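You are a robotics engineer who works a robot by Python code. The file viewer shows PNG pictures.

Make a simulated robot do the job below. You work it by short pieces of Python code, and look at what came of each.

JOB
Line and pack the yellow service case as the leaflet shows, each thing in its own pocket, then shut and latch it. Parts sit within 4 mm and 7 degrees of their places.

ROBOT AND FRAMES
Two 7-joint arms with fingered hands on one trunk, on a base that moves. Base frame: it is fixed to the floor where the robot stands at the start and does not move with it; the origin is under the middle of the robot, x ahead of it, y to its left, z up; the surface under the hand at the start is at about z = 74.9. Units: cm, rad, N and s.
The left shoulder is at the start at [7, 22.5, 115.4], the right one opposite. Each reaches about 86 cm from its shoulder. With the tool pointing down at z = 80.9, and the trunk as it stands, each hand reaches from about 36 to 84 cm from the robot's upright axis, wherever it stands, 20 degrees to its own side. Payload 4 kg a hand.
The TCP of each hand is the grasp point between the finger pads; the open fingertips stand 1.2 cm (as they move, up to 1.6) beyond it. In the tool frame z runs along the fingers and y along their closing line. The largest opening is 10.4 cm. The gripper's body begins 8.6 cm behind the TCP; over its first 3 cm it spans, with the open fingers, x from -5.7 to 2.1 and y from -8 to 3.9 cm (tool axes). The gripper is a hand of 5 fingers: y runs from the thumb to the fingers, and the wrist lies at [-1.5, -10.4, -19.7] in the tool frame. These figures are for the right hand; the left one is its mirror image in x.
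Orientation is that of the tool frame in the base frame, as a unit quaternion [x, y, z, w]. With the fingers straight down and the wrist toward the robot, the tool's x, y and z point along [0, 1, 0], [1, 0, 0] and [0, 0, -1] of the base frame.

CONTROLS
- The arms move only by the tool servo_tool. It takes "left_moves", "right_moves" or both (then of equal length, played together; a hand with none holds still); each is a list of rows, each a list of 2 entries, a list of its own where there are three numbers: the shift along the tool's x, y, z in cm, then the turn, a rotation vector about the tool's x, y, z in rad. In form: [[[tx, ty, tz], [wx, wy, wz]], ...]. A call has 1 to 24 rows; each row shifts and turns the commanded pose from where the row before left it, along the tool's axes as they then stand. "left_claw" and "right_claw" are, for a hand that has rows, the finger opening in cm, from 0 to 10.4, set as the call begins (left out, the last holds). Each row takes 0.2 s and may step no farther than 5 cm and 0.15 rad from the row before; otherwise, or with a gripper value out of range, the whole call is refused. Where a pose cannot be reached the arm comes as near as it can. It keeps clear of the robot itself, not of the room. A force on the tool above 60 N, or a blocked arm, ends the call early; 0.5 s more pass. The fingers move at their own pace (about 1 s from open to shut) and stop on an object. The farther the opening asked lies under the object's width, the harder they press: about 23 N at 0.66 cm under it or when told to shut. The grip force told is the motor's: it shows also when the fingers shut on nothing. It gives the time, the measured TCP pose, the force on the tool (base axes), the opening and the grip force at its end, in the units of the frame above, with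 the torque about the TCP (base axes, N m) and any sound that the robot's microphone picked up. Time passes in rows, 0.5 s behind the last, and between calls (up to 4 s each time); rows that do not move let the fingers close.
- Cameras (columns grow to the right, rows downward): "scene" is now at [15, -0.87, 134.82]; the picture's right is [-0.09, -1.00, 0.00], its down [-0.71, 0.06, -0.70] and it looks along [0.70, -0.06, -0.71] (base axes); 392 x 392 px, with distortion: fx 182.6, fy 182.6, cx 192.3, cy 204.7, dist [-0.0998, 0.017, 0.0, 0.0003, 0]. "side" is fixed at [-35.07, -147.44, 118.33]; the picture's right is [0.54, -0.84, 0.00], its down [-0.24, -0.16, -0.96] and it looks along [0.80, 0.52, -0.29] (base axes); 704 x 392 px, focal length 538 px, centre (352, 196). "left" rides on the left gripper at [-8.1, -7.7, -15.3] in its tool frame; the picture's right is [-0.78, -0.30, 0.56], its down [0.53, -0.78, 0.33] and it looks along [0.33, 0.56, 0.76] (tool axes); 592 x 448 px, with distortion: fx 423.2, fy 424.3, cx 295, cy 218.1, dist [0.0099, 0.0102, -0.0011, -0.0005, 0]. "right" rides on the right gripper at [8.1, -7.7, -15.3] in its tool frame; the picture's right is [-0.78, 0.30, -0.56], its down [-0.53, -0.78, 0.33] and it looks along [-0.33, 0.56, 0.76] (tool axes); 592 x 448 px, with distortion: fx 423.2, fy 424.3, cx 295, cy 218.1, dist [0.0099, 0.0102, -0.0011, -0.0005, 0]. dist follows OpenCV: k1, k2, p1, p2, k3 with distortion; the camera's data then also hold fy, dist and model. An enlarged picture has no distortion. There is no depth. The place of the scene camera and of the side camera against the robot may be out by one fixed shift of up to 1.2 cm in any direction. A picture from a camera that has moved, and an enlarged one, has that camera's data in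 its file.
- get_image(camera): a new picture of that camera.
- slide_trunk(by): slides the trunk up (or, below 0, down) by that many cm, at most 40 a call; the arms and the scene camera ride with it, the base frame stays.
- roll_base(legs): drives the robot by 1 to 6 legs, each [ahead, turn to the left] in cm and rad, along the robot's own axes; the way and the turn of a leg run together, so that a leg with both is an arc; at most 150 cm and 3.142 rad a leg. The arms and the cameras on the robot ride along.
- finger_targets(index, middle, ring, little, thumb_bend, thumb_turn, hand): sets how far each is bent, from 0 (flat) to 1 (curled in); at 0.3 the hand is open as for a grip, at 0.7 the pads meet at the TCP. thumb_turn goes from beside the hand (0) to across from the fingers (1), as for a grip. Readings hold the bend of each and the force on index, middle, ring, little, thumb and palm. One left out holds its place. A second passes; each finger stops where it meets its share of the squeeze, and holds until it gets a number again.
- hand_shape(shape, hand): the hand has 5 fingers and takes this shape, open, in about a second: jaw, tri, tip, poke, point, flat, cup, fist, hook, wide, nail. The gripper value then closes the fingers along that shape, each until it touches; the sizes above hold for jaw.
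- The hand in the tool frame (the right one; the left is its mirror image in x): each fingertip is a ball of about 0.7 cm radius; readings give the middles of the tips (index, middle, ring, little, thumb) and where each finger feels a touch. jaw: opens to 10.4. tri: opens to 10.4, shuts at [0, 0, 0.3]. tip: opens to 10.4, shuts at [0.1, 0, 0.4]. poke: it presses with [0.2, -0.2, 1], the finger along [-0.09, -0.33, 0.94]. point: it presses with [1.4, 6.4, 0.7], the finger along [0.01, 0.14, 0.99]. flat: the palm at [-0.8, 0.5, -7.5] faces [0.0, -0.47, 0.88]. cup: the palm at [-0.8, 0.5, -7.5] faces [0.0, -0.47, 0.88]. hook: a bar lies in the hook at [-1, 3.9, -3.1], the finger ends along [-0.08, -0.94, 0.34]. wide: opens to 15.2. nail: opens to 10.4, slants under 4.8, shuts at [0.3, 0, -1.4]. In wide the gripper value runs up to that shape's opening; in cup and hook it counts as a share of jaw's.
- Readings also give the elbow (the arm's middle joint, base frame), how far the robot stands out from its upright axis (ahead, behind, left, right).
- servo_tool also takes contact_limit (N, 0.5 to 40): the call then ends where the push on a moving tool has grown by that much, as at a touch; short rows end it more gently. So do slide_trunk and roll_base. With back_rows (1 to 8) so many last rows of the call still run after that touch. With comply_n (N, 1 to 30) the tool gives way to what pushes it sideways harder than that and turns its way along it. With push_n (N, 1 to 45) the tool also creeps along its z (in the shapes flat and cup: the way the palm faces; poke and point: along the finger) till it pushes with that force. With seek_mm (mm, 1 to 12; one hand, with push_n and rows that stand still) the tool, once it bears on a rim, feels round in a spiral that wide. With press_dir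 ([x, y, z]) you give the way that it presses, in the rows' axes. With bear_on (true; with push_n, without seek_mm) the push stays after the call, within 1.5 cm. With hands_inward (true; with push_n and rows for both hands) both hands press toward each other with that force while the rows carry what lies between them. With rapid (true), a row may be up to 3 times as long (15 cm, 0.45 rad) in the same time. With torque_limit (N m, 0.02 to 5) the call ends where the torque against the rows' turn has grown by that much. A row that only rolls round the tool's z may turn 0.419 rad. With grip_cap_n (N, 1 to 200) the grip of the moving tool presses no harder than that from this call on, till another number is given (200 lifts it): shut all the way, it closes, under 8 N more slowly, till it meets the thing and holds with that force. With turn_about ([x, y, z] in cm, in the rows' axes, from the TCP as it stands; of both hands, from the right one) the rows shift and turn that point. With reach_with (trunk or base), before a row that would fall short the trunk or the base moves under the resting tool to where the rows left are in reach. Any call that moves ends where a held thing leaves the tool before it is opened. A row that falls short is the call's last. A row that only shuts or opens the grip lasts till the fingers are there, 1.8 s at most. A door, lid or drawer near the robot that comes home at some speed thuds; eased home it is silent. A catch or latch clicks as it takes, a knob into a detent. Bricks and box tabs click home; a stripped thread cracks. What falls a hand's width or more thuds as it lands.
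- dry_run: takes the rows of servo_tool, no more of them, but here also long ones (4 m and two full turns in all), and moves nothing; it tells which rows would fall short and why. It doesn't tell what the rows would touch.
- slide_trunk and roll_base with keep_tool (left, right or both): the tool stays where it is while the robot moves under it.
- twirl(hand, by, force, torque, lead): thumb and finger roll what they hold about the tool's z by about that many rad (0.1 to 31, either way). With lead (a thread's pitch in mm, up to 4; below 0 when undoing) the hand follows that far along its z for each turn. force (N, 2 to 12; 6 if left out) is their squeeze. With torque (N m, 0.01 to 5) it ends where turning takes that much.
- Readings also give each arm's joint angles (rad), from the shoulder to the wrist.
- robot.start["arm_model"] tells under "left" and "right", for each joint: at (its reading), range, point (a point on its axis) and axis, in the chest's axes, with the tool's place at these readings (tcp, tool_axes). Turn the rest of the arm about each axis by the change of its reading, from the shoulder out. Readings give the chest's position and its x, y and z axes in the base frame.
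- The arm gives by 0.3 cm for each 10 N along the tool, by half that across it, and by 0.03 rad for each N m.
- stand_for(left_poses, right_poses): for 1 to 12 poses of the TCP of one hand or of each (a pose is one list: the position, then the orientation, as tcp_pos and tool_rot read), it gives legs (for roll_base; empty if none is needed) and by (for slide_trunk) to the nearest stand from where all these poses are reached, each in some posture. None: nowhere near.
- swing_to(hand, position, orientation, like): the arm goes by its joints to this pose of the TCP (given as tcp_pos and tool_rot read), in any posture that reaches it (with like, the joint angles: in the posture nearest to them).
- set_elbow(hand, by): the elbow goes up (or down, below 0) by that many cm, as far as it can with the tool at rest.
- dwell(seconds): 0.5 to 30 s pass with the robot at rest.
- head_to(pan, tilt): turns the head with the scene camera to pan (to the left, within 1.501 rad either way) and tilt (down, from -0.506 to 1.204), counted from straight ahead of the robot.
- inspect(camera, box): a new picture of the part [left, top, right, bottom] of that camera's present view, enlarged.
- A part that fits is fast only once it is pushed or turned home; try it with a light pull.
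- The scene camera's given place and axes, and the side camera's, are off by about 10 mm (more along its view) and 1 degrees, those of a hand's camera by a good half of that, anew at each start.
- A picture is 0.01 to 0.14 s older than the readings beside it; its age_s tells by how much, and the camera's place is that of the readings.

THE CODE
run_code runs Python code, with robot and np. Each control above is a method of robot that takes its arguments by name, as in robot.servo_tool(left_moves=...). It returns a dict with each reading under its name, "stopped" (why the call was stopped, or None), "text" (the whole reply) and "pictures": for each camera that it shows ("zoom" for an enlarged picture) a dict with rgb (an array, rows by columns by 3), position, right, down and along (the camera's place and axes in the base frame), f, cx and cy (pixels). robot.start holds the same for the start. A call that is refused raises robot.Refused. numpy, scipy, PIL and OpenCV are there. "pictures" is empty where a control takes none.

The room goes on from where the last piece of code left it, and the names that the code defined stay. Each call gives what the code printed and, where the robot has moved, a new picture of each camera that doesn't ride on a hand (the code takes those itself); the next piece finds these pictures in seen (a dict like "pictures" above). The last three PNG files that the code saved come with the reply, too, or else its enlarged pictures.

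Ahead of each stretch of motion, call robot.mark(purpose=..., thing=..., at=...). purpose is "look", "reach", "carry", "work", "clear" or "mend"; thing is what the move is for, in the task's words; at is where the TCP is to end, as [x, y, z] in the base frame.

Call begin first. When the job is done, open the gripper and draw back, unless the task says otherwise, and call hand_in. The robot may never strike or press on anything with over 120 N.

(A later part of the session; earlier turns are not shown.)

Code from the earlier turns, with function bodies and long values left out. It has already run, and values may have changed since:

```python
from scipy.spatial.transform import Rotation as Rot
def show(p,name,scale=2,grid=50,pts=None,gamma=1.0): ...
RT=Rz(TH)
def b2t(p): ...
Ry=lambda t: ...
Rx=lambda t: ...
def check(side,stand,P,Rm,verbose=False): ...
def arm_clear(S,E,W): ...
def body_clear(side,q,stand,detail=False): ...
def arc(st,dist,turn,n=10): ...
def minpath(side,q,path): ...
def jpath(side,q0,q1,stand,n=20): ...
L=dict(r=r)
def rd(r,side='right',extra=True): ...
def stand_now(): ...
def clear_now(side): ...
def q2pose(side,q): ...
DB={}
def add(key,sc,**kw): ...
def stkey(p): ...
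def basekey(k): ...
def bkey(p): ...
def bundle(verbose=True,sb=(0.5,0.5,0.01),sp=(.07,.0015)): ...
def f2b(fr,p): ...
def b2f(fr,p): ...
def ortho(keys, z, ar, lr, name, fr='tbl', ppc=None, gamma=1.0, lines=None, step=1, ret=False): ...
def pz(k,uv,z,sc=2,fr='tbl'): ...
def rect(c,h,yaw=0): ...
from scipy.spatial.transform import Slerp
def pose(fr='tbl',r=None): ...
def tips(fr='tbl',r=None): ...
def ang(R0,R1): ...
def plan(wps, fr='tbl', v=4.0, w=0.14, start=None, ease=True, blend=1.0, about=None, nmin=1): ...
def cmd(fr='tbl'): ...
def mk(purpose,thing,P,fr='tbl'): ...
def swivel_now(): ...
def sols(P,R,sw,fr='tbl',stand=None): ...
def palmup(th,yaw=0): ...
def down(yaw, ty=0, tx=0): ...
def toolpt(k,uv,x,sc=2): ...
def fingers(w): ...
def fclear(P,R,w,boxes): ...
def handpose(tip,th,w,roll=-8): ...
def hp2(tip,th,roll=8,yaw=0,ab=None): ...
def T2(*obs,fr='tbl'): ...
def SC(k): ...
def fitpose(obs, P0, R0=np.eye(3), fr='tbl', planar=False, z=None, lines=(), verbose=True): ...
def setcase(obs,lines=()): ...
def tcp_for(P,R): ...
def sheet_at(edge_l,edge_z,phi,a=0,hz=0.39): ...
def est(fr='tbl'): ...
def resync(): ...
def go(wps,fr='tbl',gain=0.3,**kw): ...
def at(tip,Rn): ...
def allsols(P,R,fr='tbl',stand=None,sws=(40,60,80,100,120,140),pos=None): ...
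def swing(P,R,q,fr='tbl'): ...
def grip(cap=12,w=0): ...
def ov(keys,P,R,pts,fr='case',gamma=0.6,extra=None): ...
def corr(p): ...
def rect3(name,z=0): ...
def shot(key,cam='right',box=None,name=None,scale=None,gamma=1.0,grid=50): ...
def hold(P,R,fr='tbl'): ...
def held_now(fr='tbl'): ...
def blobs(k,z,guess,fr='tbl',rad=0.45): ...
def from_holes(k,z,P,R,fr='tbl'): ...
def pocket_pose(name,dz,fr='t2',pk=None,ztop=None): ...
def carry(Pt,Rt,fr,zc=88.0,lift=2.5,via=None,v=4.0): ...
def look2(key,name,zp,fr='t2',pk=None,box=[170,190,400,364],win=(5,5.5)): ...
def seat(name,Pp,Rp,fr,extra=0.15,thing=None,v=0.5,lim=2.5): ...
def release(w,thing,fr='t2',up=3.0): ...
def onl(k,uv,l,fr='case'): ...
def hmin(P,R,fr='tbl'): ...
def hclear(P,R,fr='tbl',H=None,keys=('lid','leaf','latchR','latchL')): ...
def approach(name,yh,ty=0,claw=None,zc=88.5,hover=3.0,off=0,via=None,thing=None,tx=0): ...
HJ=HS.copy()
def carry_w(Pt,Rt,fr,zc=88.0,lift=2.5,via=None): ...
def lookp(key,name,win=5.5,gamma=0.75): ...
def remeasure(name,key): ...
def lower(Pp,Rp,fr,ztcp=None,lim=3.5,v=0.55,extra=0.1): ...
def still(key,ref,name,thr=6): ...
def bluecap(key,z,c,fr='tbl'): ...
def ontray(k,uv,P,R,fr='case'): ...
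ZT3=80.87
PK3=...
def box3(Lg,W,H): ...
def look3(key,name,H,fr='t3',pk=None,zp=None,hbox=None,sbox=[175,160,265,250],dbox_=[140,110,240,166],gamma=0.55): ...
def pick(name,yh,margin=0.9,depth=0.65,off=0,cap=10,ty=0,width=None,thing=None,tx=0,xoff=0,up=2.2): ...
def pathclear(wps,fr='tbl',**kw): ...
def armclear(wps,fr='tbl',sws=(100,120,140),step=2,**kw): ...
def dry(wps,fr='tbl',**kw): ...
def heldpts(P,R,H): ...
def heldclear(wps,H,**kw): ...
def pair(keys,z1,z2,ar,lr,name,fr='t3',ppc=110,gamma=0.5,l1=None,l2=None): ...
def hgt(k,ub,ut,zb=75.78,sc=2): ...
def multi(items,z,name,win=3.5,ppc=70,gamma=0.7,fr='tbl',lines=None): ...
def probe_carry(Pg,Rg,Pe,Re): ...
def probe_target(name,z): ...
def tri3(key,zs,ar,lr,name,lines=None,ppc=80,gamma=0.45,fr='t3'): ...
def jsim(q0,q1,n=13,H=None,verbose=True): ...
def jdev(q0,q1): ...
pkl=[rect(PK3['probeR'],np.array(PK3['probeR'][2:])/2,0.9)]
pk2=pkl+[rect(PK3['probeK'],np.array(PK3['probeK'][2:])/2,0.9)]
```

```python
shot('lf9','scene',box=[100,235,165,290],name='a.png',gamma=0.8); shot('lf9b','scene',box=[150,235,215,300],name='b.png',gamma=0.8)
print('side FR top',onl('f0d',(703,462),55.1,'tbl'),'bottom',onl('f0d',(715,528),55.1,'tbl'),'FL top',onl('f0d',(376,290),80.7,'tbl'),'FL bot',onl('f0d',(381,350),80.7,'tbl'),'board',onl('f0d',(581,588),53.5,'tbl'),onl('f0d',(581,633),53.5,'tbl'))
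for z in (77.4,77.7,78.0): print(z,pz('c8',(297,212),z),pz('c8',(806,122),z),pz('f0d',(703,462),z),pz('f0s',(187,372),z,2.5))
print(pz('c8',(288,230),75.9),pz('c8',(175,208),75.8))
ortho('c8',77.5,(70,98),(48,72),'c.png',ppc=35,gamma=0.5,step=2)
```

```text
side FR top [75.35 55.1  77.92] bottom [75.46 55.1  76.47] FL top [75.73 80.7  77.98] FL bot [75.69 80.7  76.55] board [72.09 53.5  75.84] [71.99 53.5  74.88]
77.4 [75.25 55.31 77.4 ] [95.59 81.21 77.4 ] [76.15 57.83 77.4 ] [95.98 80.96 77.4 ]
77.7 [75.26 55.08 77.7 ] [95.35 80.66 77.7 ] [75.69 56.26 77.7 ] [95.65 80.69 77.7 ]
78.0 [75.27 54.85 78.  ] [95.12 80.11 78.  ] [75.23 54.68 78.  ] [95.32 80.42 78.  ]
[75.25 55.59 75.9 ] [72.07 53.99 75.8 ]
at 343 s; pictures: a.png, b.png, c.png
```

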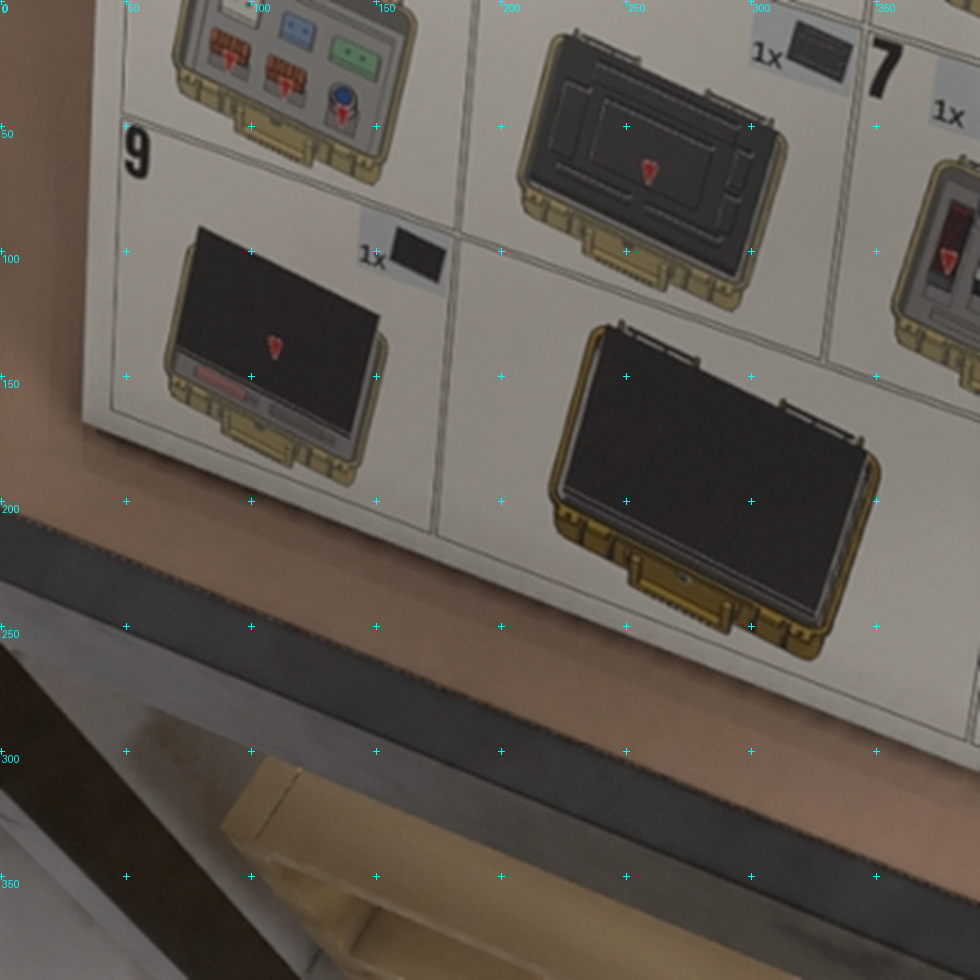

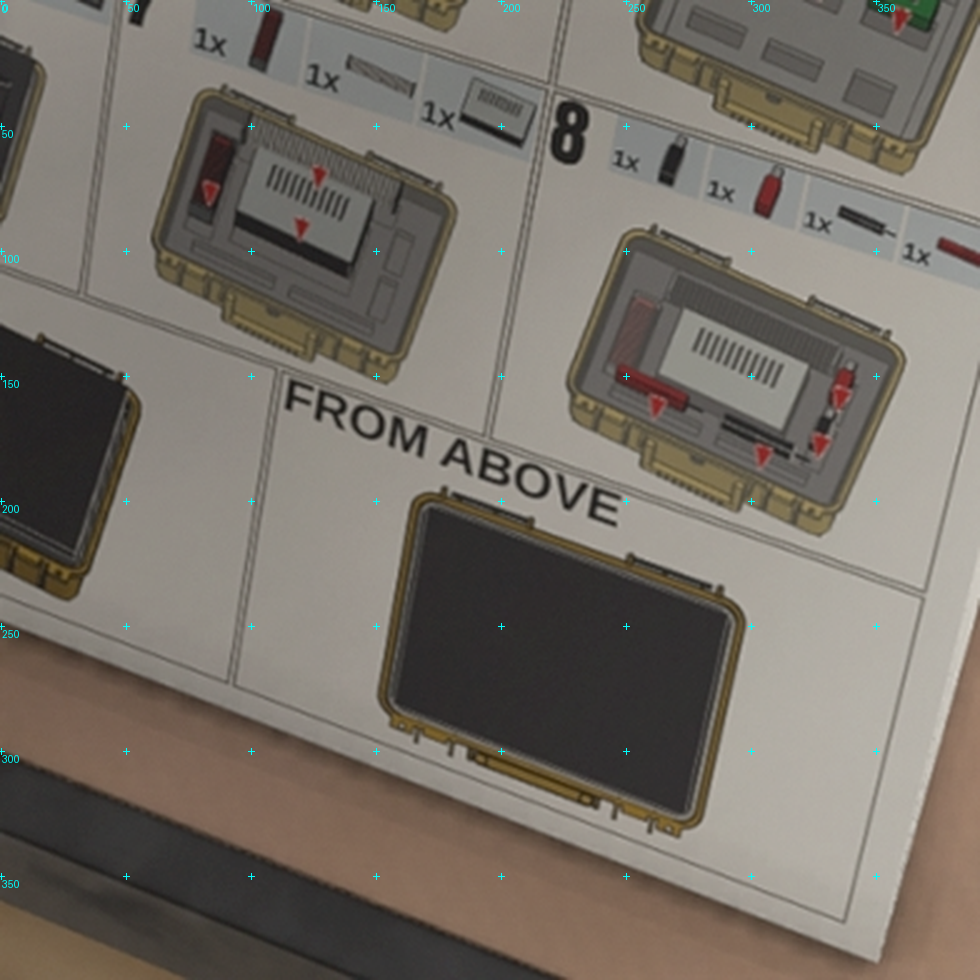

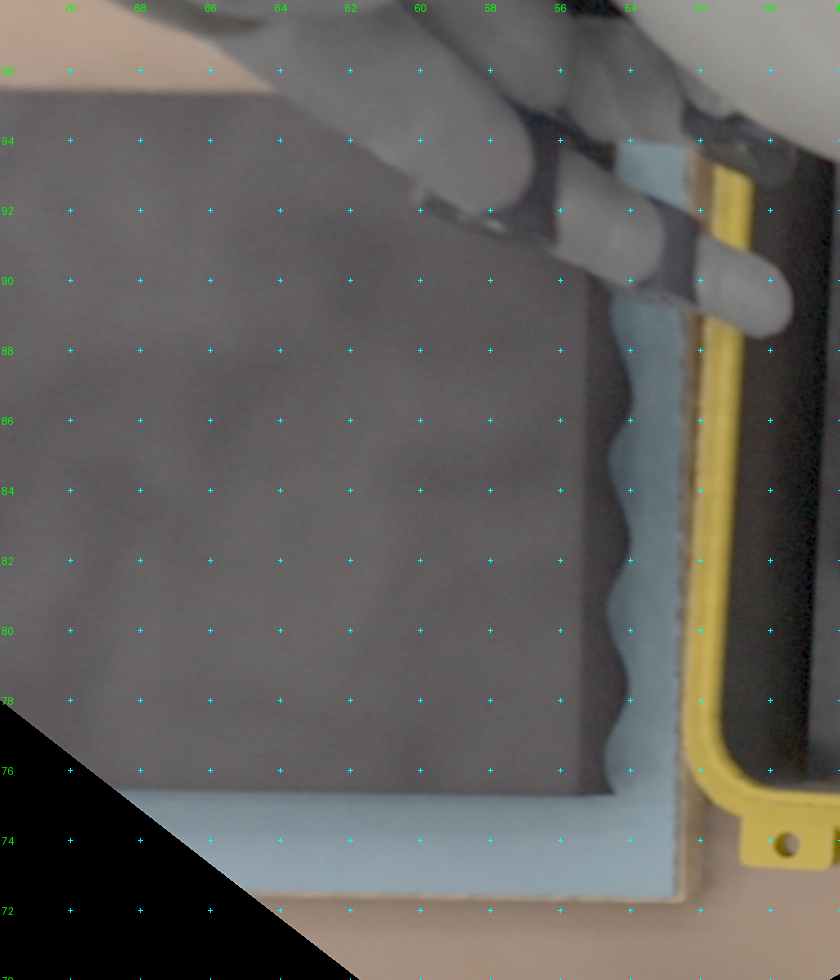

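```python
for k in DB:
    q=DB[k]
    if k[0] in 'rd' and k[1:2].isdigit() and 'rd' in q and isinstance(q['rd'],dict):
        r=q['rd']; R=RT.T@Rot.from_quat(r['right_tool_rot']).as_matrix()
        bk=[x for x in r if 'bend' in x and 'right' in x]
        if k[0]=='d' or k in('r5','r6','r7','r11','r15','r18','r21'):
            print(k,r['time_s'],np.round(b2t(r['right_tcp_pos']),1),'th',round(np.degrees(np.arctan2(-R[2,2],R[1,2]))),r[bk[0]] if bk else None,[r['right_fingertips'][i] for i in(0,1,2,4)],r['right_finger forces'],r['right_contact_force'])
print(L['r'].keys())
```

```text
d0a 8.4 [ 52.2  -9.5 110.9] th 90 [0.3, 0.3, 0.3, 0.3, 0.3, 0.97] [[0.58, 5.79, 0.24], [-1.07, 5.91, 0.44], [-2.77, 5.91, 0.06], [-0.02, -5.9, 0.15]] [0.0, 0.1, 0.0, 0.1, 0.0, 0.1] [0.5, 0.5, 0.5]
d0b 8.4 [ 52.2  -9.5 110.9] th 90 [0.3, 0.3, 0.3, 0.3, 0.3, 0.97] [[0.58, 5.79, 0.24], [-1.07, 5.91, 0.44], [-2.77, 5.91, 0.06], [-0.02, -5.9, 0.15]] [0.0, 0.1, 0.0, 0.1, 0.0, 0.1] [0.5, 0.5, 0.5]
d3 20.7 [ 79.9  54.8 106. ] th 77 [0.56, 0.56, 0.56, 0.56, 0.56, 1.0] [[0.66, 2.54, 0.41], [-1.12, 2.49, 0.41], [-2.74, 2.47, -0.09], [-0.04, -2.42, 0.32]] [0.1, 0.1, 0.1, 0.0, 0.1, 0.0] [-0.1, 0.0, 0.4]
r5 28.1 [83.2 59.5 86.5] th 62 [0.5, 0.51, 0.5, 0.5, 0.5, 1.0] [[0.65, 3.32, 0.41], [-1.1, 3.3, 0.28], [-2.67, 3.24, 0.02], [-0.01, -3.42, 0.28]] [0.0, 4.2, 0.2, 0.1, 0.0, 0.1] [-0.6, 1.0, 5.1]
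r6 40.7 [82.6 56.9 81.6] th 62 [0.31, 0.31, 0.3, 0.3, 0.38, 0.97] [[0.59, 5.76, 0.28], [-1.07, 5.76, 0.38], [-2.91, 6.01, 0.15], [-0.07, -5.91, 0.07]] [0.0, 1.9, 0.1, 0.0, 2.8, 0.0] [-0.1, 3.0, 3.2]
r7 43.0 [82.7 56.8 82.6] th 62 [0.37, 0.39, 0.48, 0.3, 0.33, 0.97] [[0.66, 5.01, 0.42], [-1.08, 4.75, 0.5], [-2.7, 3.58, -0.05], [0.02, -5.99, 0.18]] [0.0, 0.1, 0.1, 0.0, 0.1, 0.0] [-0.5, -0.4, -0.7]
d8 47.2 [82.8 55.5 90.6] th 18 [0.48, 0.49, 0.49, 0.3, 0.33, 0.97] [[0.59, 3.63, 0.37], [-1.1, 3.34, 0.4], [-2.66, 3.58, 0.0], [0.02, -5.93, 0.18]] [0.1, 0.1, 0.0, 0.0, 0.0, 0.0] [-0.6, -0.2, 0.6]
d9 48.2 [82.9 56.7 90.2] th 18 [0.48, 0.49, 0.49, 0.3, 0.33, 0.97] [[0.59, 3.63, 0.37], [-1.1, 3.34, 0.4], [-2.66, 3.58, 0.0], [0.02, -5.93, 0.18]] [0.1, 0.0, 0.0, 0.0, 0.1, 0.0] [-0.6, 0.1, -0.1]
d10 51.9 [82.8 56.7 90.2] th 18 [0.69, 0.72, 0.71, 0.72, 0.64, 1.0] [[1.02, 0.2, 0.39], [-0.99, 0.18, 0.32], [-2.76, -0.04, 0.08], [0.17, -1.66, 0.39]] [12.7, 1.8, 2.4, 0.1, 16.9, 0.0] [-0.1, 0.2, 1.0]
r11 51.9 [82.8 56.7 90.2] th 18 [0.69, 0.72, 0.71, 0.72, 0.64, 1.0] [[1.02, 0.2, 0.39], [-0.99, 0.18, 0.32], [-2.76, -0.04, 0.08], [0.17, -1.66, 0.39]] [12.7, 1.8, 2.4, 0.1, 16.9, 0.0] [-0.1, 0.2, 1.0]
d12 55.6 [84.7 23.4 94.9] th 20 [0.68, 0.71, 0.72, 0.72, 0.65, 1.0] [[0.33, 0.49, 0.41], [-1.12, 0.31, 0.31], [-2.76, -0.04, 0.08], [-0.03, -1.4, 0.31]] [12.4, 2.4, 1.3, 0.0, 16.0, 0.1] [0.5, 0.8, 0.4]
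d13 56.8 [84.9 24.1 94.3] th 24 [0.68, 0.71, 0.72, 0.72, 0.65, 1.0] [[0.33, 0.49, 0.41], [-1.12, 0.31, 0.31], [-2.76, -0.04, 0.08], [-0.03, -1.4, 0.31]] [12.5, 2.3, 1.3, 0.0, 15.9, 0.0] [-0.5, -0.1, 0.0]
d14 60.2 [84.9 25.3 87. ] th 28 [0.68, 0.71, 0.71, 0.72, 0.65, 1.0] [[0.33, 0.49, 0.41], [-1.12, 0.31, 0.31], [-2.76, -0.04, 0.08], [-0.03, -1.4, 0.31]] [12.6, 2.5, 1.6, 0.0, 16.6, 0.1] [-0.6, 0.0, -0.5]
r15 62.1 [84.4 20.6 91.1] th 59 [0.63, 0.63, 0.63, 0.63, 0.64, 1.0] [[0.61, 1.49, 0.4], [-1.14, 1.44, 0.37], [-2.85, 1.56, 0.03], [-0.04, -1.58, 0.32]] [0.0, 0.0, 0.1, 0.1, 0.0, 0.0] [-1.0, 0.1, -0.1]
d17 67.9 [84.  64.8 91.8] th 80 [0.32, 0.31, 0.92, 0.93, 0.34, 0.97] [[0.84, 5.47, 0.39], [-0.91, 5.79, 0.37], [-2.5, -0.9, -5.09], [0.08, -5.79, 0.21]] [0.1, 0.1, 0.0, 0.1, 0.1, 0.1] [-1.1, 0.0, -0.2]
r18 75.1 [84.2 65.6 81.2] th 80 [0.45, 0.45, 0.95, 0.96, 0.46, 0.99] [[0.77, 3.98, 0.37], [-0.91, 3.84, 0.46], [-2.5, -0.68, -5.54], [-0.02, -4.02, 0.29]] [0.0, 0.0, 0.1, 0.1, 0.2, 0.0] [0.0, -0.5, -0.2]
d19 77.6 [84.2 65.8 86.6] th 80 [0.51, 0.51, 1.0, 1.0, 0.51, 1.0] [[0.78, 3.13, 0.37], [-0.84, 3.1, 0.46], [-2.53, -0.48, -6.48], [0.03, -3.33, 0.2]] [6.3, 6.7, 0.0, 0.0, 13.1, 0.0] [0.1, 0.4, -0.8]
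d20 80.4 [85.1 33.9 86.4] th 80 [0.51, 0.51, 1.0, 1.0, 0.52, 1.0] [[0.82, 3.28, 0.38], [-0.9, 3.26, 0.47], [-2.53, -0.52, -6.62], [0.03, -3.33, 0.2]] [7.0, 6.5, 0.0, 0.0, 13.5, 0.1] [-0.6, -0.1, -0.4]
r21 84.9 [85.3 34.  77.5] th 80 [0.51, 0.51, 1.0, 1.0, 0.53, 1.0] [[0.82, 3.28, 0.38], [-0.9, 3.26, 0.47], [-2.46, -0.44, -6.62], [0.03, -3.33, 0.2]] [7.1, 6.7, 0.0, 0.1, 13.7, 0.0] [-0.7, -0.5, -0.4]
dict_keys(['stopped', 'text', 'time_s', 'left_tcp_pos', 'left_tool_rot', 'left_contact_force', 'left_ft_torque', 'left_gripper_width', 'left_finger_force', 'left_shape', 'left_bend', 'left_finger forces', 'left_fingertips', 'left_joint angles', 'left_elbow', 'right_tcp_pos', 'right_tool_rot', 'right_contact_force', 'right_ft_torque', 'right_gripper_width', 'right_finger_force', 'right_shape', 'right_bend', 'right_finger forces', 'right_fingertips', 'right_joint angles', 'right_elbow', "right joints allow a turn about the tool's z of", 'trunk travel left (down, up)', 'robot x, y, heading', 'stands out', 'chest position', 'chest axes', 'head pan, tilt', 'stops so far', 'pictures'])
at 343 s; pictures: none, as the robot has not moved
```

```python
show(DB['d8'],'a.png',2,gamma=0.55); show(DB['d10'],'b.png',2,gamma=0.55); show(DB['r6'],'c.png',2,gamma=0.55)
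for k in ['r5','r6','r7','d8','d10']: print(k,DB[k]['rd']['right_joint angles'],DB[k]['rd']['chest position'],DB[k]['rd'].get('right_touch'), np.round(RT.T@Rot.from_quat(DB[k]['rd']['right_tool_rot']).as_matrix(),2).tolist())
print(L['r']['trunk travel left (down, up)'])
```

```text
r5 [0.963, 0.592, -0.831, 0.867, -2.33, 1.628, -0.227] [24.42, 10.79, 126.53] [None, [-1.41, 3.55, 0.99], None, None, None] [[0.99, -0.0, 0.14], [-0.07, -0.88, 0.46], [0.13, -0.47, -0.87]]
r6 [0.853, 0.634, -0.846, 0.929, -2.307, 1.543, -0.188] [24.43, 10.78, 126.43] [None, [-1.1, 6.95, -4.81], None, None, [-0.1, -5.59, 0.59]] [[0.99, -0.0, 0.14], [-0.07, -0.88, 0.47], [0.12, -0.47, -0.87]]
r7 [0.864, 0.644, -0.846, 0.944, -2.304, 1.566, -0.187] [24.46, 10.76, 126.43] None [[0.99, -0.0, 0.14], [-0.07, -0.88, 0.46], [0.12, -0.47, -0.87]]
d8 [0.312, 1.068, -0.497, 1.587, -2.079, 0.838, -0.03] [24.45, 10.73, 126.43] None [[0.99, -0.0, 0.14], [-0.14, -0.31, 0.94], [0.04, -0.95, -0.31]]
d10 [0.351, 1.031, -0.511, 1.55, -2.087, 0.853, -0.047] [24.46, 10.75, 126.43] [[0.98, -0.24, 0.39], [-0.98, -0.35, 0.3], [-2.71, -0.47, 0.03], None, [0.14, -1.06, 0.31]] [[0.99, -0.0, 0.14], [-0.13, -0.31, 0.94], [0.04, -0.95, -0.31]]
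[-69.0, 25.0]
at 343 s; pictures: a.png, b.png, c.png
```

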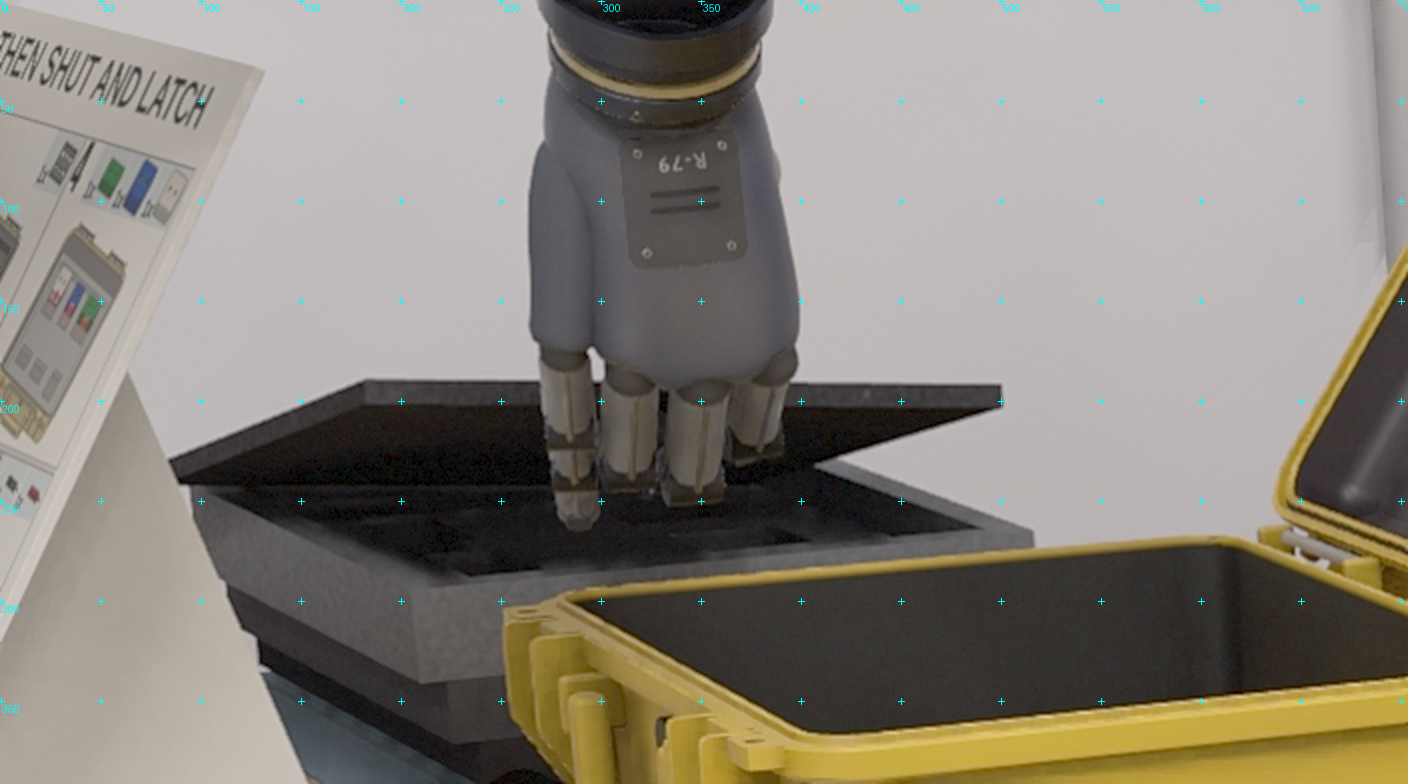

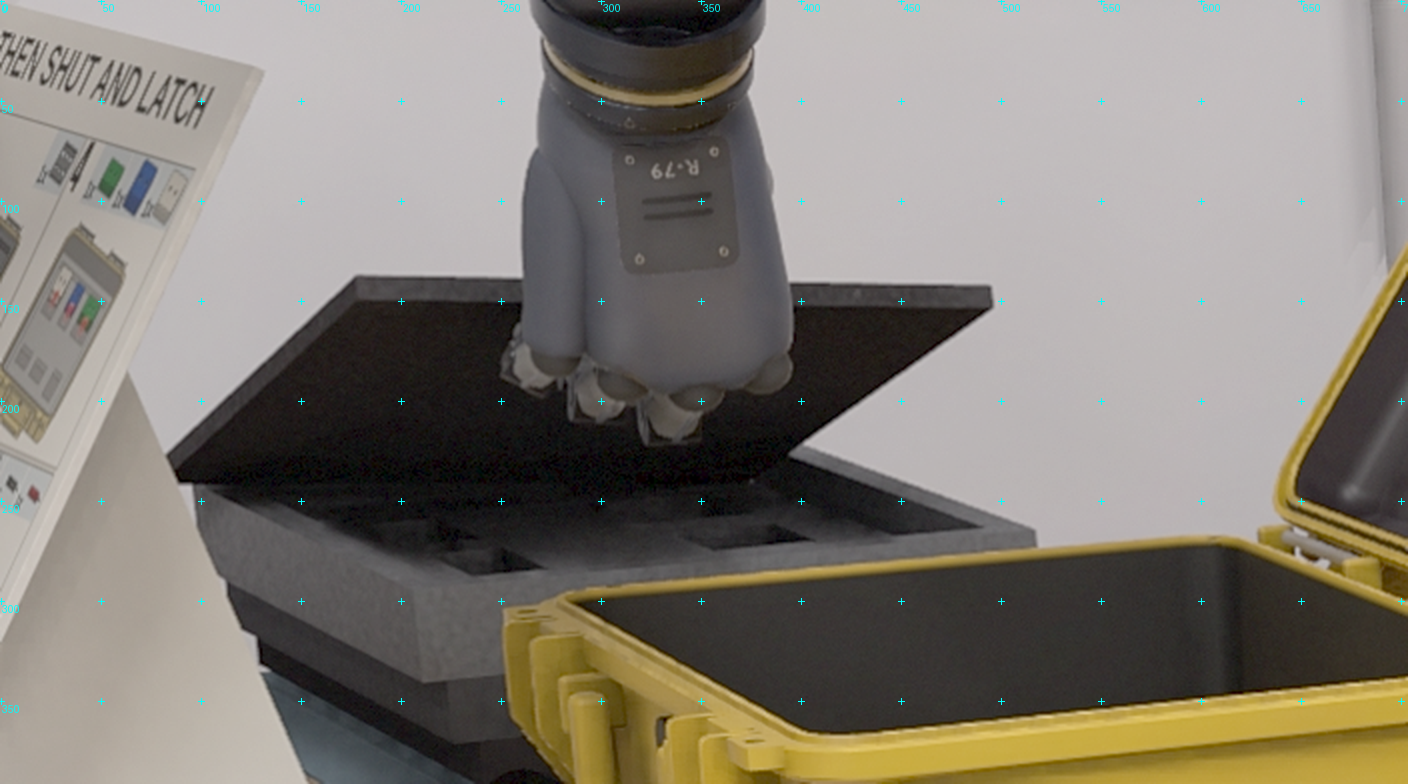

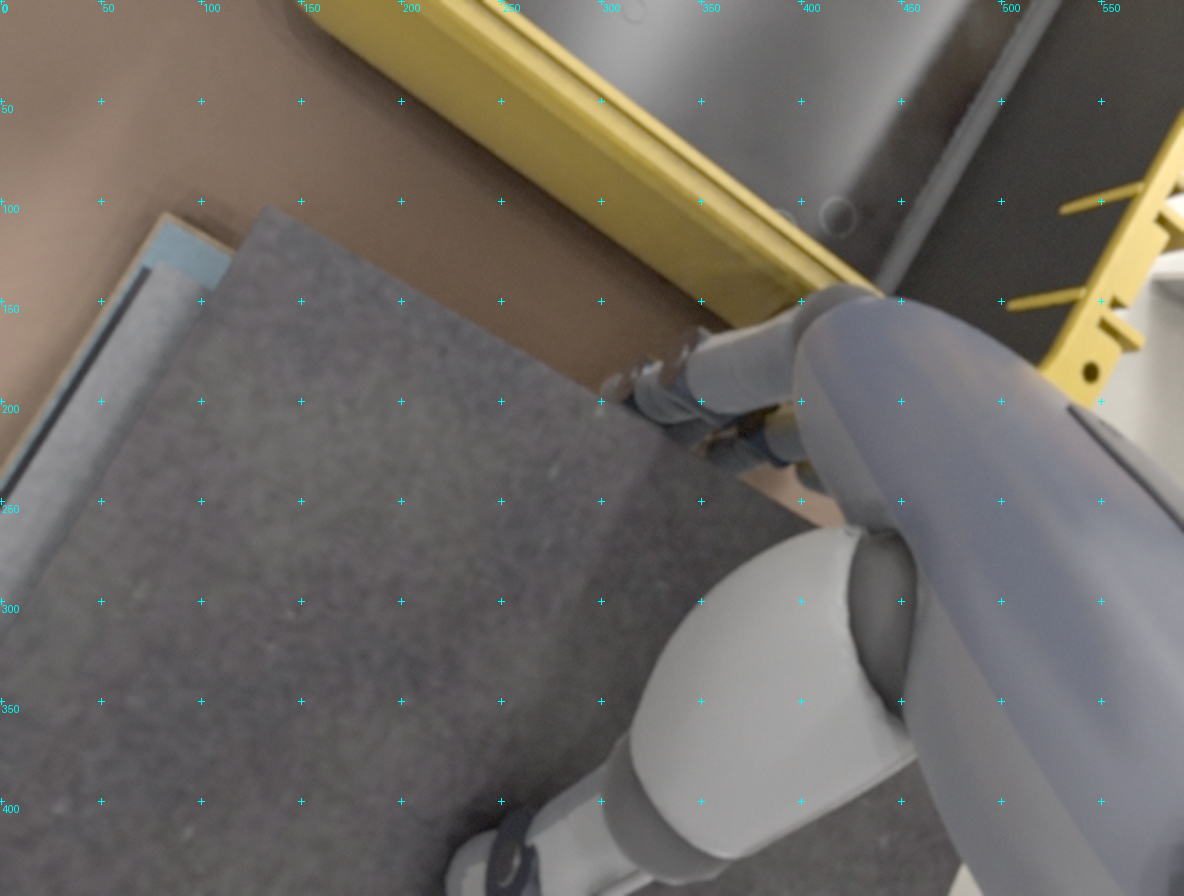

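```python
def pu(th,roll=8,yaw=0): return palmup(th,yaw)@Ry(np.radians(roll))
print(np.round(pu(62),2))
def fpose(tip,th,f,roll=8,yaw=0):
    R=pu(th,roll,yaw); return np.array(tip)-R@[-1.1,f,0.41],R
sn=stand_now(); print(sn)
for roll in (8,12):
  for nm,tip,th,f in [('start',[83,54.3,76.9],78.5,2.0),('dragged',[83,52.7,75.8],70,3.0),('lift',[83,53.5,84],45,1.5),('place',[82.5,20.5,85],42,1.3)]:
    P,R=fpose(tip,th,f,roll); print(nm,roll,np.round(P,1),'thumb',np.round(P+R@[0,-5.9,0.18],2),'idx',np.round(P+R@[0.62,f,0.41],2),'ring',np.round(P+R@[-2.75,f,0.0],2))
    for hz in (119.5,115,111):
        d,res=check('right',(sn[0],sn[1],sn[2],hz),P,R); print('     ',hz,round(d,1),{s:(c,round(float(q[5]),1)) for s,c,q,mg in res if q[5]>0 and s in(60,80,100,120,140)})
```

```text
[[ 0.99  0.    0.14]
 [-0.07 -0.88  0.46]
 [ 0.12 -0.47 -0.87]]
(19.414538791679156, 18.29764693905709, 66.40983793723925, 119.52)
start 8 [84.  56.1 77.8] thumb [84.06 61.97 78.85] idx [84.7  54.25 77.13] ring [81.31 54.26 77.07]
      119.5 63.1 {60: (-0.4, 1.7), 80: (1.5, 1.7), 100: (3.3, 1.6), 120: (4.3, 1.5), 140: (4.8, 1.4)}
      115 61.8 {60: (-3.0, 1.9), 80: (-0.4, 1.8), 100: (2.1, 1.7), 120: (4.3, 1.5), 140: (5.5, 1.4)}
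      111 60.9 {60: (-5.3, 2.0), 80: (-2.4, 1.8), 100: (0.2, 1.7), 120: (2.7, 1.6), 140: (4.8, 1.5)}
dragged 8 [84.  55.3 77.4] thumb [84.06 60.93 79.2 ] idx [84.7  52.62 76.02] ring [81.31 52.64 75.97]
      119.5 60.2 {60: (-1.3, 1.7), 80: (2.2, 1.6), 100: (5.3, 1.5), 120: (7.6, 1.3), 140: (8.0, 1.2)}
      115 58.8 {60: (-3.2, 1.8), 80: (0.3, 1.7), 100: (3.4, 1.5), 120: (6.2, 1.4), 140: (8.1, 1.2)}
      111 57.8 {60: (-3.0, 1.9), 80: (-1.1, 1.8), 100: (1.6, 1.6), 120: (4.3, 1.4)}
lift 8 [84.  54.2 85.5] thumb [84.06 58.46 89.5 ] idx [84.7  53.33 84.17] ring [81.31 53.38 84.12]
      119.5 50.7 {60: (5.5, 1.6), 80: (9.3, 1.4), 100: (12.4, 1.1), 120: (12.8, 0.9)}
      115 49.8 {60: (5.7, 1.6), 80: (8.7, 1.4), 100: (11.4, 1.2), 120: (12.8, 0.9), 140: (12.8, 0.7)}
      111 49.2 {60: (5.3, 1.7), 80: (7.5, 1.5), 100: (9.7, 1.2), 120: (11.7, 1.0), 140: (12.7, 0.8)}
place 8 [83.5 21.  86.3] thumb [83.56 25.03 90.61] idx [84.2  20.32 85.16] ring [80.81 20.37 85.12]
      119.5 38.6 {60: (18.5, 1.6), 80: (18.7, 1.3), 100: (18.7, 1.0), 120: (18.7, 0.7), 140: (18.7, 0.4)}
      115 37.4 {60: (17.6, 1.7), 80: (18.7, 1.4), 100: (18.7, 1.1), 120: (18.7, 0.8), 140: (18.7, 0.5)}
      111 36.8 {60: (15.5, 1.7), 80: (18.7, 1.5), 100: (18.7, 1.1), 120: (18.7, 0.8), 140: (18.7, 0.6)}
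start 12 [84.  56.1 77.9] thumb [84.03 61.95 78.92] idx [84.68 54.23 77.25] ring [81.3  54.29 76.96]
      119.5 62.5 {60: (-1.2, 1.7), 80: (1.3, 1.7), 100: (3.5, 1.6), 120: (4.6, 1.5), 140: (5.0, 1.4)}
      115 61.1 {60: (-3.5, 1.9), 80: (-0.6, 1.8), 100: (2.2, 1.7), 120: (4.7, 1.5), 140: (5.5, 1.4)}
      111 60.2 {60: (-5.7, 2.0), 80: (-2.7, 1.9), 100: (0.2, 1.7), 120: (2.9, 1.6), 140: (5.3, 1.4)}
dragged 12 [84.  55.3 77.4] thumb [84.03 60.91 79.27] idx [84.68 52.58 76.14] ring [81.3  52.68 75.85]
      119.5 59.5 {60: (-1.8, 1.7), 80: (2.0, 1.6), 100: (5.3, 1.4), 120: (7.2, 1.3), 140: (7.4, 1.1)}
      115 58.1 {60: (-3.2, 1.8), 80: (0.2, 1.7), 100: (3.4, 1.5), 120: (6.4, 1.3)}
      111 57.1 {60: (-2.7, 1.9), 80: (-1.1, 1.8), 100: (1.6, 1.6), 120: (4.4, 1.4)}
lift 12 [84.  54.1 85.5] thumb [84.03 58.41 89.55] idx [84.68 53.25 84.25] ring [81.3  53.46 84.04]
      119.5 49.9 {60: (5.0, 1.6), 80: (8.8, 1.4), 100: (11.4, 1.1), 120: (11.5, 0.9)}
      115 48.9 {60: (5.3, 1.6), 80: (8.4, 1.4), 100: (11.3, 1.2), 120: (11.5, 0.9), 140: (11.5, 0.7)}
      111 48.4 {60: (5.3, 1.7), 80: (7.4, 1.5), 100: (9.7, 1.2), 120: (11.5, 1.0), 140: (11.4, 0.8)}
place 12 [83.5 20.9 86.4] thumb [83.53 24.98 90.65] idx [84.18 20.23 85.24] ring [80.8  20.46 85.04]
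      119.5 37.4 {60: (17.5, 1.6), 80: (17.6, 1.3), 100: (17.6, 1.0), 120: (17.6, 0.7), 140: (17.6, 0.4)}
      115 36.1 {60: (17.3, 1.7), 80: (17.6, 1.4), 100: (17.6, 1.1), 120: (17.6, 0.8), 140: (17.6, 0.5)}
      111 35.4 {60: (15.2, 1.7), 80: (17.6, 1.4), 100: (17.6, 1.1), 120: (17.6, 0.8), 140: (17.6, 0.5)}
at 343 s; pictures: none, as the robot has not moved
```

```python
for k in ['p1d','p3d','p5d','p8d','u3d','u5d','u7d','u9d','m1d','d17','d19','d0a','d0b']:
    r=DB[k]['rd']; R=RT.T@Rot.from_quat(r['right_tool_rot']).as_matrix(); print(k,np.round(b2t(r['right_tcp_pos'])),round(np.degrees(np.arctan2(R[1,1],R[0,1]))),r['right_shape'],r['right_gripper_width'],r['right_bend'])
show(DB['p1d'],'a.png',2,gamma=0.7); show(DB['p5d'],'b.png',2,gamma=0.7)
```

```text
p1d [78. -3. 84.] 85 tri 9.46 [0.32, 0.33, 0.95, 0.96, 0.33, 0.97]
p3d [78. -3. 80.] 85 tri 9.08 [0.37, 0.38, 0.95, 0.96, 0.32, 0.98]
p5d [85. 34. 85.] -3 tri 8.94 [0.38, 0.38, 1.0, 1.0, 0.33, 0.98]
p8d [85. 34. 83.] -3 tri 8.88 [0.38, 0.39, 1.0, 1.0, 0.33, 0.99]
u3d [90. 68. 80.] -1 tip 2.28 [0.62, 0.93, 0.95, 0.96, 0.62, 1.0]
u5d [90. 68. 82.] -1 tip 1.15 [0.66, 1.0, 1.0, 1.0, 0.67, 1.0]
u7d [90. 33. 86.] -5 tip 1.08 [0.66, 1.0, 1.0, 1.0, 0.68, 1.0]
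u9d [90. 33. 85.] -4 tip 2.12 [0.6, 0.93, 0.95, 0.96, 0.61, 1.0]
m1d [90. 33. 85.] -4 tip 2.12 [0.6, 0.93, 0.95, 0.96, 0.61, 1.0]
d17 [84. 65. 92.] 0 tri 9.72 [0.32, 0.31, 0.92, 0.93, 0.34, 0.97]
d19 [84. 66. 87.] 0 tri 4.85 [0.51, 0.51, 1.0, 1.0, 0.51, 1.0]
d0a [ 52.  -9. 111.] 19 jaw 10.37 [0.3, 0.3, 0.3, 0.3, 0.3, 0.97]
d0b [ 52.  -9. 111.] 19 jaw 10.37 [0.3, 0.3, 0.3, 0.3, 0.3, 0.97]
at 343 s; pictures: a.png, b.png
```

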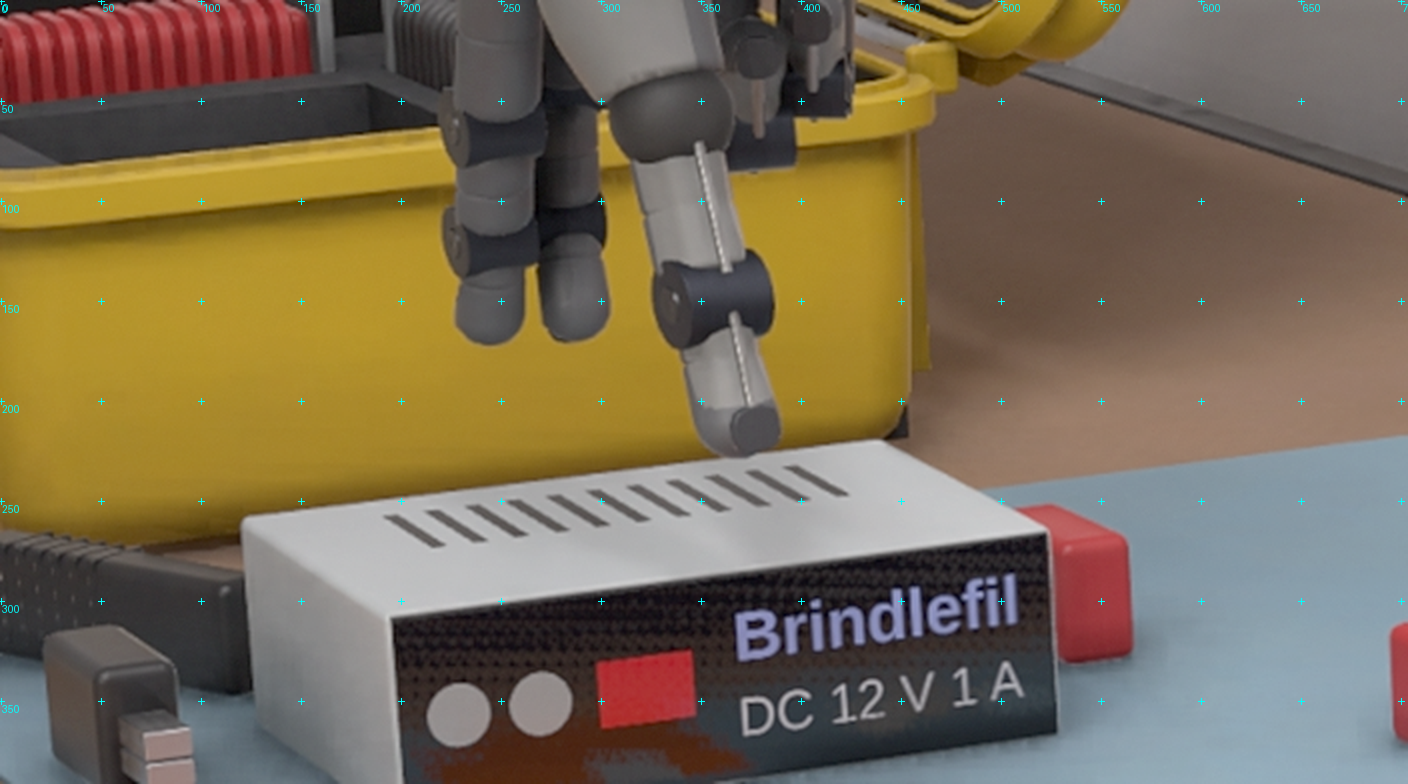

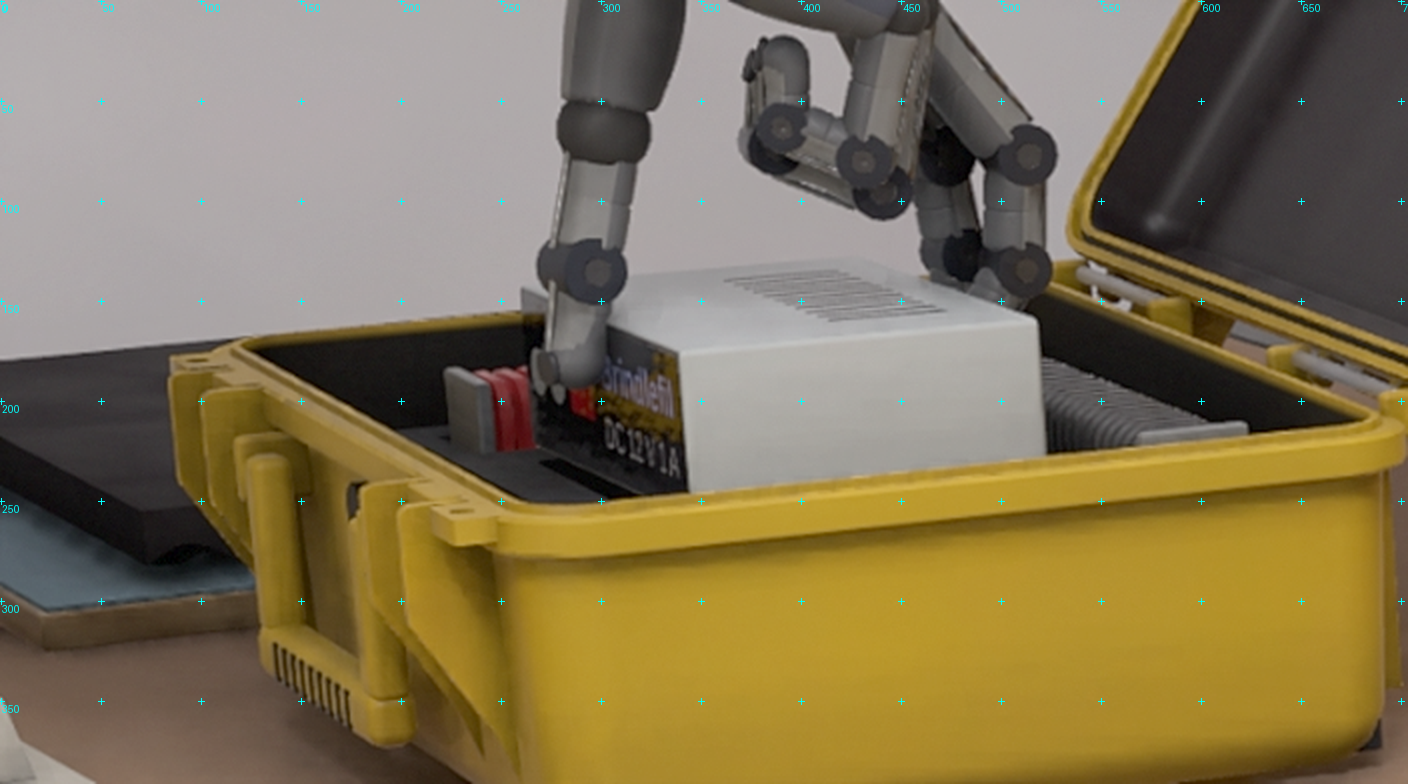

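```python
ortho('c8',75.84,(70,98),(50,60),'a.png',ppc=35,gamma=0.5,step=1)
ortho('r6',75.84,(90,100),(48,58),'b.png',ppc=60,gamma=0.5,step=1)
print('rim outer left',f2b('case',[0,14.3,83.5])@RT, 'at a=-5',f2b('case',[-5,14.3,83.5])@RT)
Pf,Rf=fpose([84.3,52.9,85.0],73,2.3,8,-0.6); print(Pf)
P,R0=est(); sl=Slerp([0,1],Rot.from_matrix([R0,Rf]))
w=[(P+[0.5,0.5,1.3],R0),([80.5,47,89],sl(0.55).as_matrix()),(Pf+[-0.3,-0.5,1.0],Rf),(Pf,Rf)]
dry(w+[(Pf-[0,0,9.2],Rf)],v=[2,3,3,2,2]); 
rows,ps=plan(w+[(Pf-[0,0,9.2],Rf)],start=est(),v=[2,3,3,2,2])
for Pq,Rq in ps[::2]+[ps[-1]]:
    d,res=check('right',stand_now(),Pq,Rq); print(np.round(Pq),round(d,1),{s:(c,round(float(q[5]),1)) for s,c,q,mg in res if s in(70,80,100,120) and q[5]>0},{k:float(v.min()) for k,v in hclear(Pq,Rq,H=HJ).items()})
```

```text
rim outer left [86.26 48.19 83.5 ] at a=-5 [81.27 48.52 83.5 ]
[85.35 54.93 86.21]
19 every row is in reach

[78. 42. 86.] 55.0 {70: (9.9, 1.8), 80: (11.4, 1.7), 100: (13.9, 1.5), 120: (15.7, 1.4)} {'lid': 12.4, 'leaf': 9.5, 'latchR': 22.3, 'latchL': 21.8}
[79. 43. 88.] 55.7 {70: (9.3, 1.9), 80: (10.9, 1.8), 100: (13.6, 1.6), 120: (15.6, 1.5)} {'lid': 12.2, 'leaf': 9.2, 'latchR': 21.9, 'latchL': 21.0}
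[79. 44. 88.] 56.3 {70: (8.2, 2.0), 80: (9.8, 1.9), 100: (12.8, 1.7), 120: (15.1, 1.5)} {'lid': 12.4, 'leaf': 9.1, 'latchR': 22.2, 'latchL': 19.3}
[80. 46. 89.] 56.3 {80: (9.1, 1.9), 100: (12.4, 1.7), 120: (14.9, 1.6)} {'lid': 13.0, 'leaf': 9.4, 'latchR': 23.6, 'latchL': 18.6}
[81. 47. 89.] 56.4 {80: (8.5, 1.9), 100: (12.0, 1.7), 120: (14.7, 1.6)} {'lid': 14.0, 'leaf': 10.0, 'latchR': 25.8, 'latchL': 18.4}
[82. 50. 88.] 57.3 {80: (7.6, 1.9), 100: (11.1, 1.7), 120: (13.9, 1.6)} {'lid': 15.1, 'leaf': 10.8, 'latchR': 28.7, 'latchL': 18.8}
[84. 53. 88.] 58.1 {70: (4.9, 1.9), 80: (6.8, 1.9), 100: (10.3, 1.7), 120: (13.2, 1.5)} {'lid': 12.9, 'leaf': 12.1, 'latchR': 32.1, 'latchL': 20.3}
[85. 55. 86.] 59.2 {70: (3.9, 1.8), 80: (5.7, 1.8), 100: (9.1, 1.6), 120: (11.9, 1.5)} {'lid': 10.9, 'leaf': 13.1, 'latchR': 34.1, 'latchL': 21.4}
[85. 55. 82.] 60.3 {70: (2.5, 1.8), 80: (4.1, 1.7), 100: (7.2, 1.6), 120: (9.8, 1.4)} {'lid': 11.5, 'leaf': 13.6, 'latchR': 34.3, 'latchL': 21.6}
[85. 55. 78.] 61.4 {70: (0.9, 1.7), 80: (2.4, 1.6), 100: (5.1, 1.5), 120: (7.4, 1.4)} {'lid': 11.6, 'leaf': 14.8, 'latchR': 34.7, 'latchL': 22.3}
[85. 55. 77.] 61.7 {70: (0.5, 1.6), 80: (1.9, 1.6), 100: (4.5, 1.5), 120: (6.6, 1.4)} {'lid': 11.7, 'leaf': 15.2, 'latchR': 34.9, 'latchL': 22.6}
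at 343 s; pictures: scene, side, a.png, b.png
```

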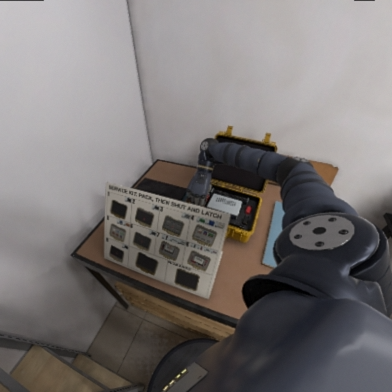

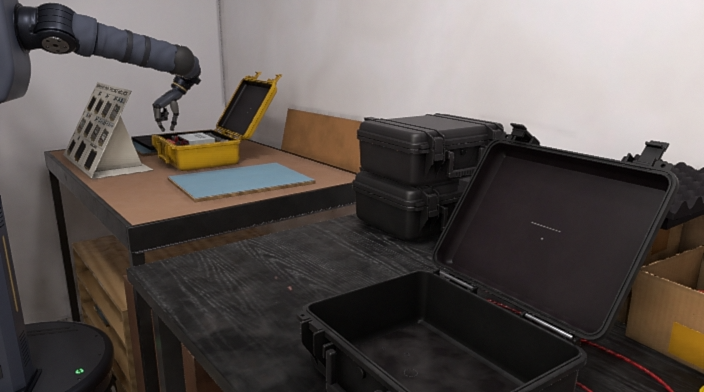

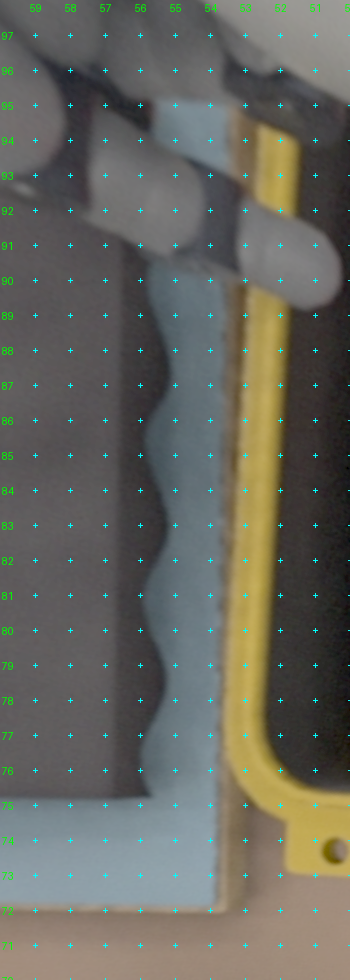

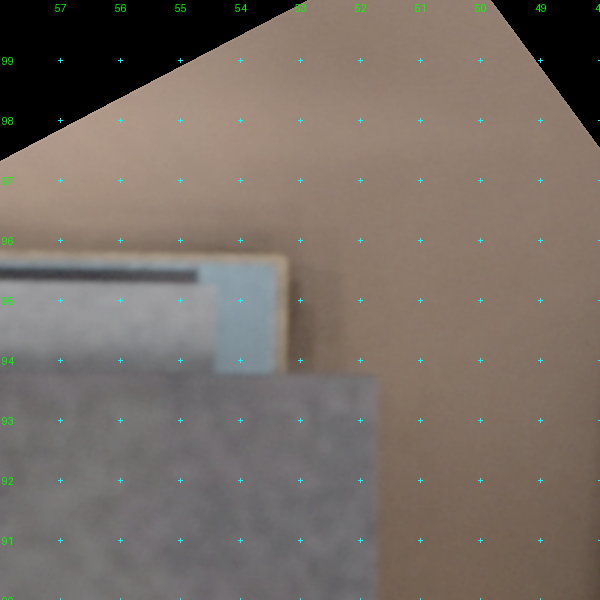

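```python
YAW=-1.5
Pf,Rf=fpose([84.0,52.55,85.0],74.5,3.2,8,YAW); print(Pf)
mk('reach','lid foam',Pf-[0,0,9.2])
r=rd(robot.hand_shape(shape='jaw',hand='right'))
P,R0=est(); sl=Slerp([0,1],Rot.from_matrix([R0,Rf]))
w=[(P+[0.5,0.5,1.3],R0),([80.5,47,89],sl(0.55).as_matrix()),(Pf+[-0.3,-0.5,1.0],Rf),(Pf,Rf)]
if dry(w,v=[2,3,3,2]):
    r=go(w,claw=5.0,v=[2,3,3,2],grip_cap_n=10); print(swivel_now())
    r=rd(robot.finger_targets(thumb_bend=0.3,hand='right')); print(r['right_bend'],r['right_fingertips'])
    shot('f1',name='a.png',gamma=0.55); shot('f1d','side',box=[120,85,215,150],name='b.png',gamma=0.5)
    ortho('f1',75.84,(80,98),(46,60),'c.png',ppc=50,gamma=0.5)
```

```text
[85.11 55.46 86.39]
t 343.6 stop None | tcp [87.43 13.38 86.39] tbl [78.02 41.66 86.39] F [0.3, -0.7, -0.1] T [-0.01, -0.01, 0.0] w 9.12 gf 0.0
   q [0.899, 1.138, -0.993, 1.211, -1.203, 1.688, 1.182] elb [ 74.97  15.71 110.67] chest [24.39, 10.81, 119.52] ff [0.0, 0.0, 0.1, 0.1, 0.0, 0.0] clear {'case': (19.3, 1.9)}
14 every row is in reach

t 347.0 stop None | tcp [98.9  24.12 86.43] tbl [85.27 55.6  86.43] F [-0.2, -0.2, -0.5] T [-0.01, -0.04, -0.05] w 4.97 gf 0.0
   q [1.316, 0.696, -1.449, 0.85, -1.888, 1.751, -0.175] elb [ 71.25  31.5  113.16] chest [24.49, 10.79, 119.5] ff [0.0, 0.0, 0.0, 0.1, 0.0, 0.0] clear {'leaf': (7.3, 13.0), 'table': (29.5, 9.6), 'case': (22.2, 3.9), 'stack': (21.5, 1.6)}
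   rows 14 tbl [85.27 55.6  86.43] err [0.16 0.15 0.04] rot err [0.14 0.05 0.07]
(87.7923149195293, 59.96244216116951)
t 348.3 stop None | tcp [98.72 24.08 86.44] tbl [85.12 55.5  86.44] F [-1.0, -0.2, 0.2] T [0.02, -0.01, -0.02] w 7.03 gf 0.0
   q [1.314, 0.698, -1.447, 0.853, -1.887, 1.751, -0.171] elb [ 71.47  31.55 113.22] chest [24.49, 10.78, 119.5] ff [0.0, 0.0, 0.1, 0.0, 0.0, 0.0] clear {'leaf': (7.3, 13.0), 'table': (29.4, 9.6), 'case': (22.2, 3.8), 'stack': (21.4, 1.6)}
[0.51, 0.51, 0.51, 0.51, 0.34, 1.0] [[0.61, 3.24, 0.36], [-1.1, 3.18, 0.35], [-2.68, 3.35, -0.02], [-4.23, 3.47, -1.21], [-0.36, -5.16, 0.23]]
at 348 s; pictures: scene, side, a.png, b.png, c.png
```

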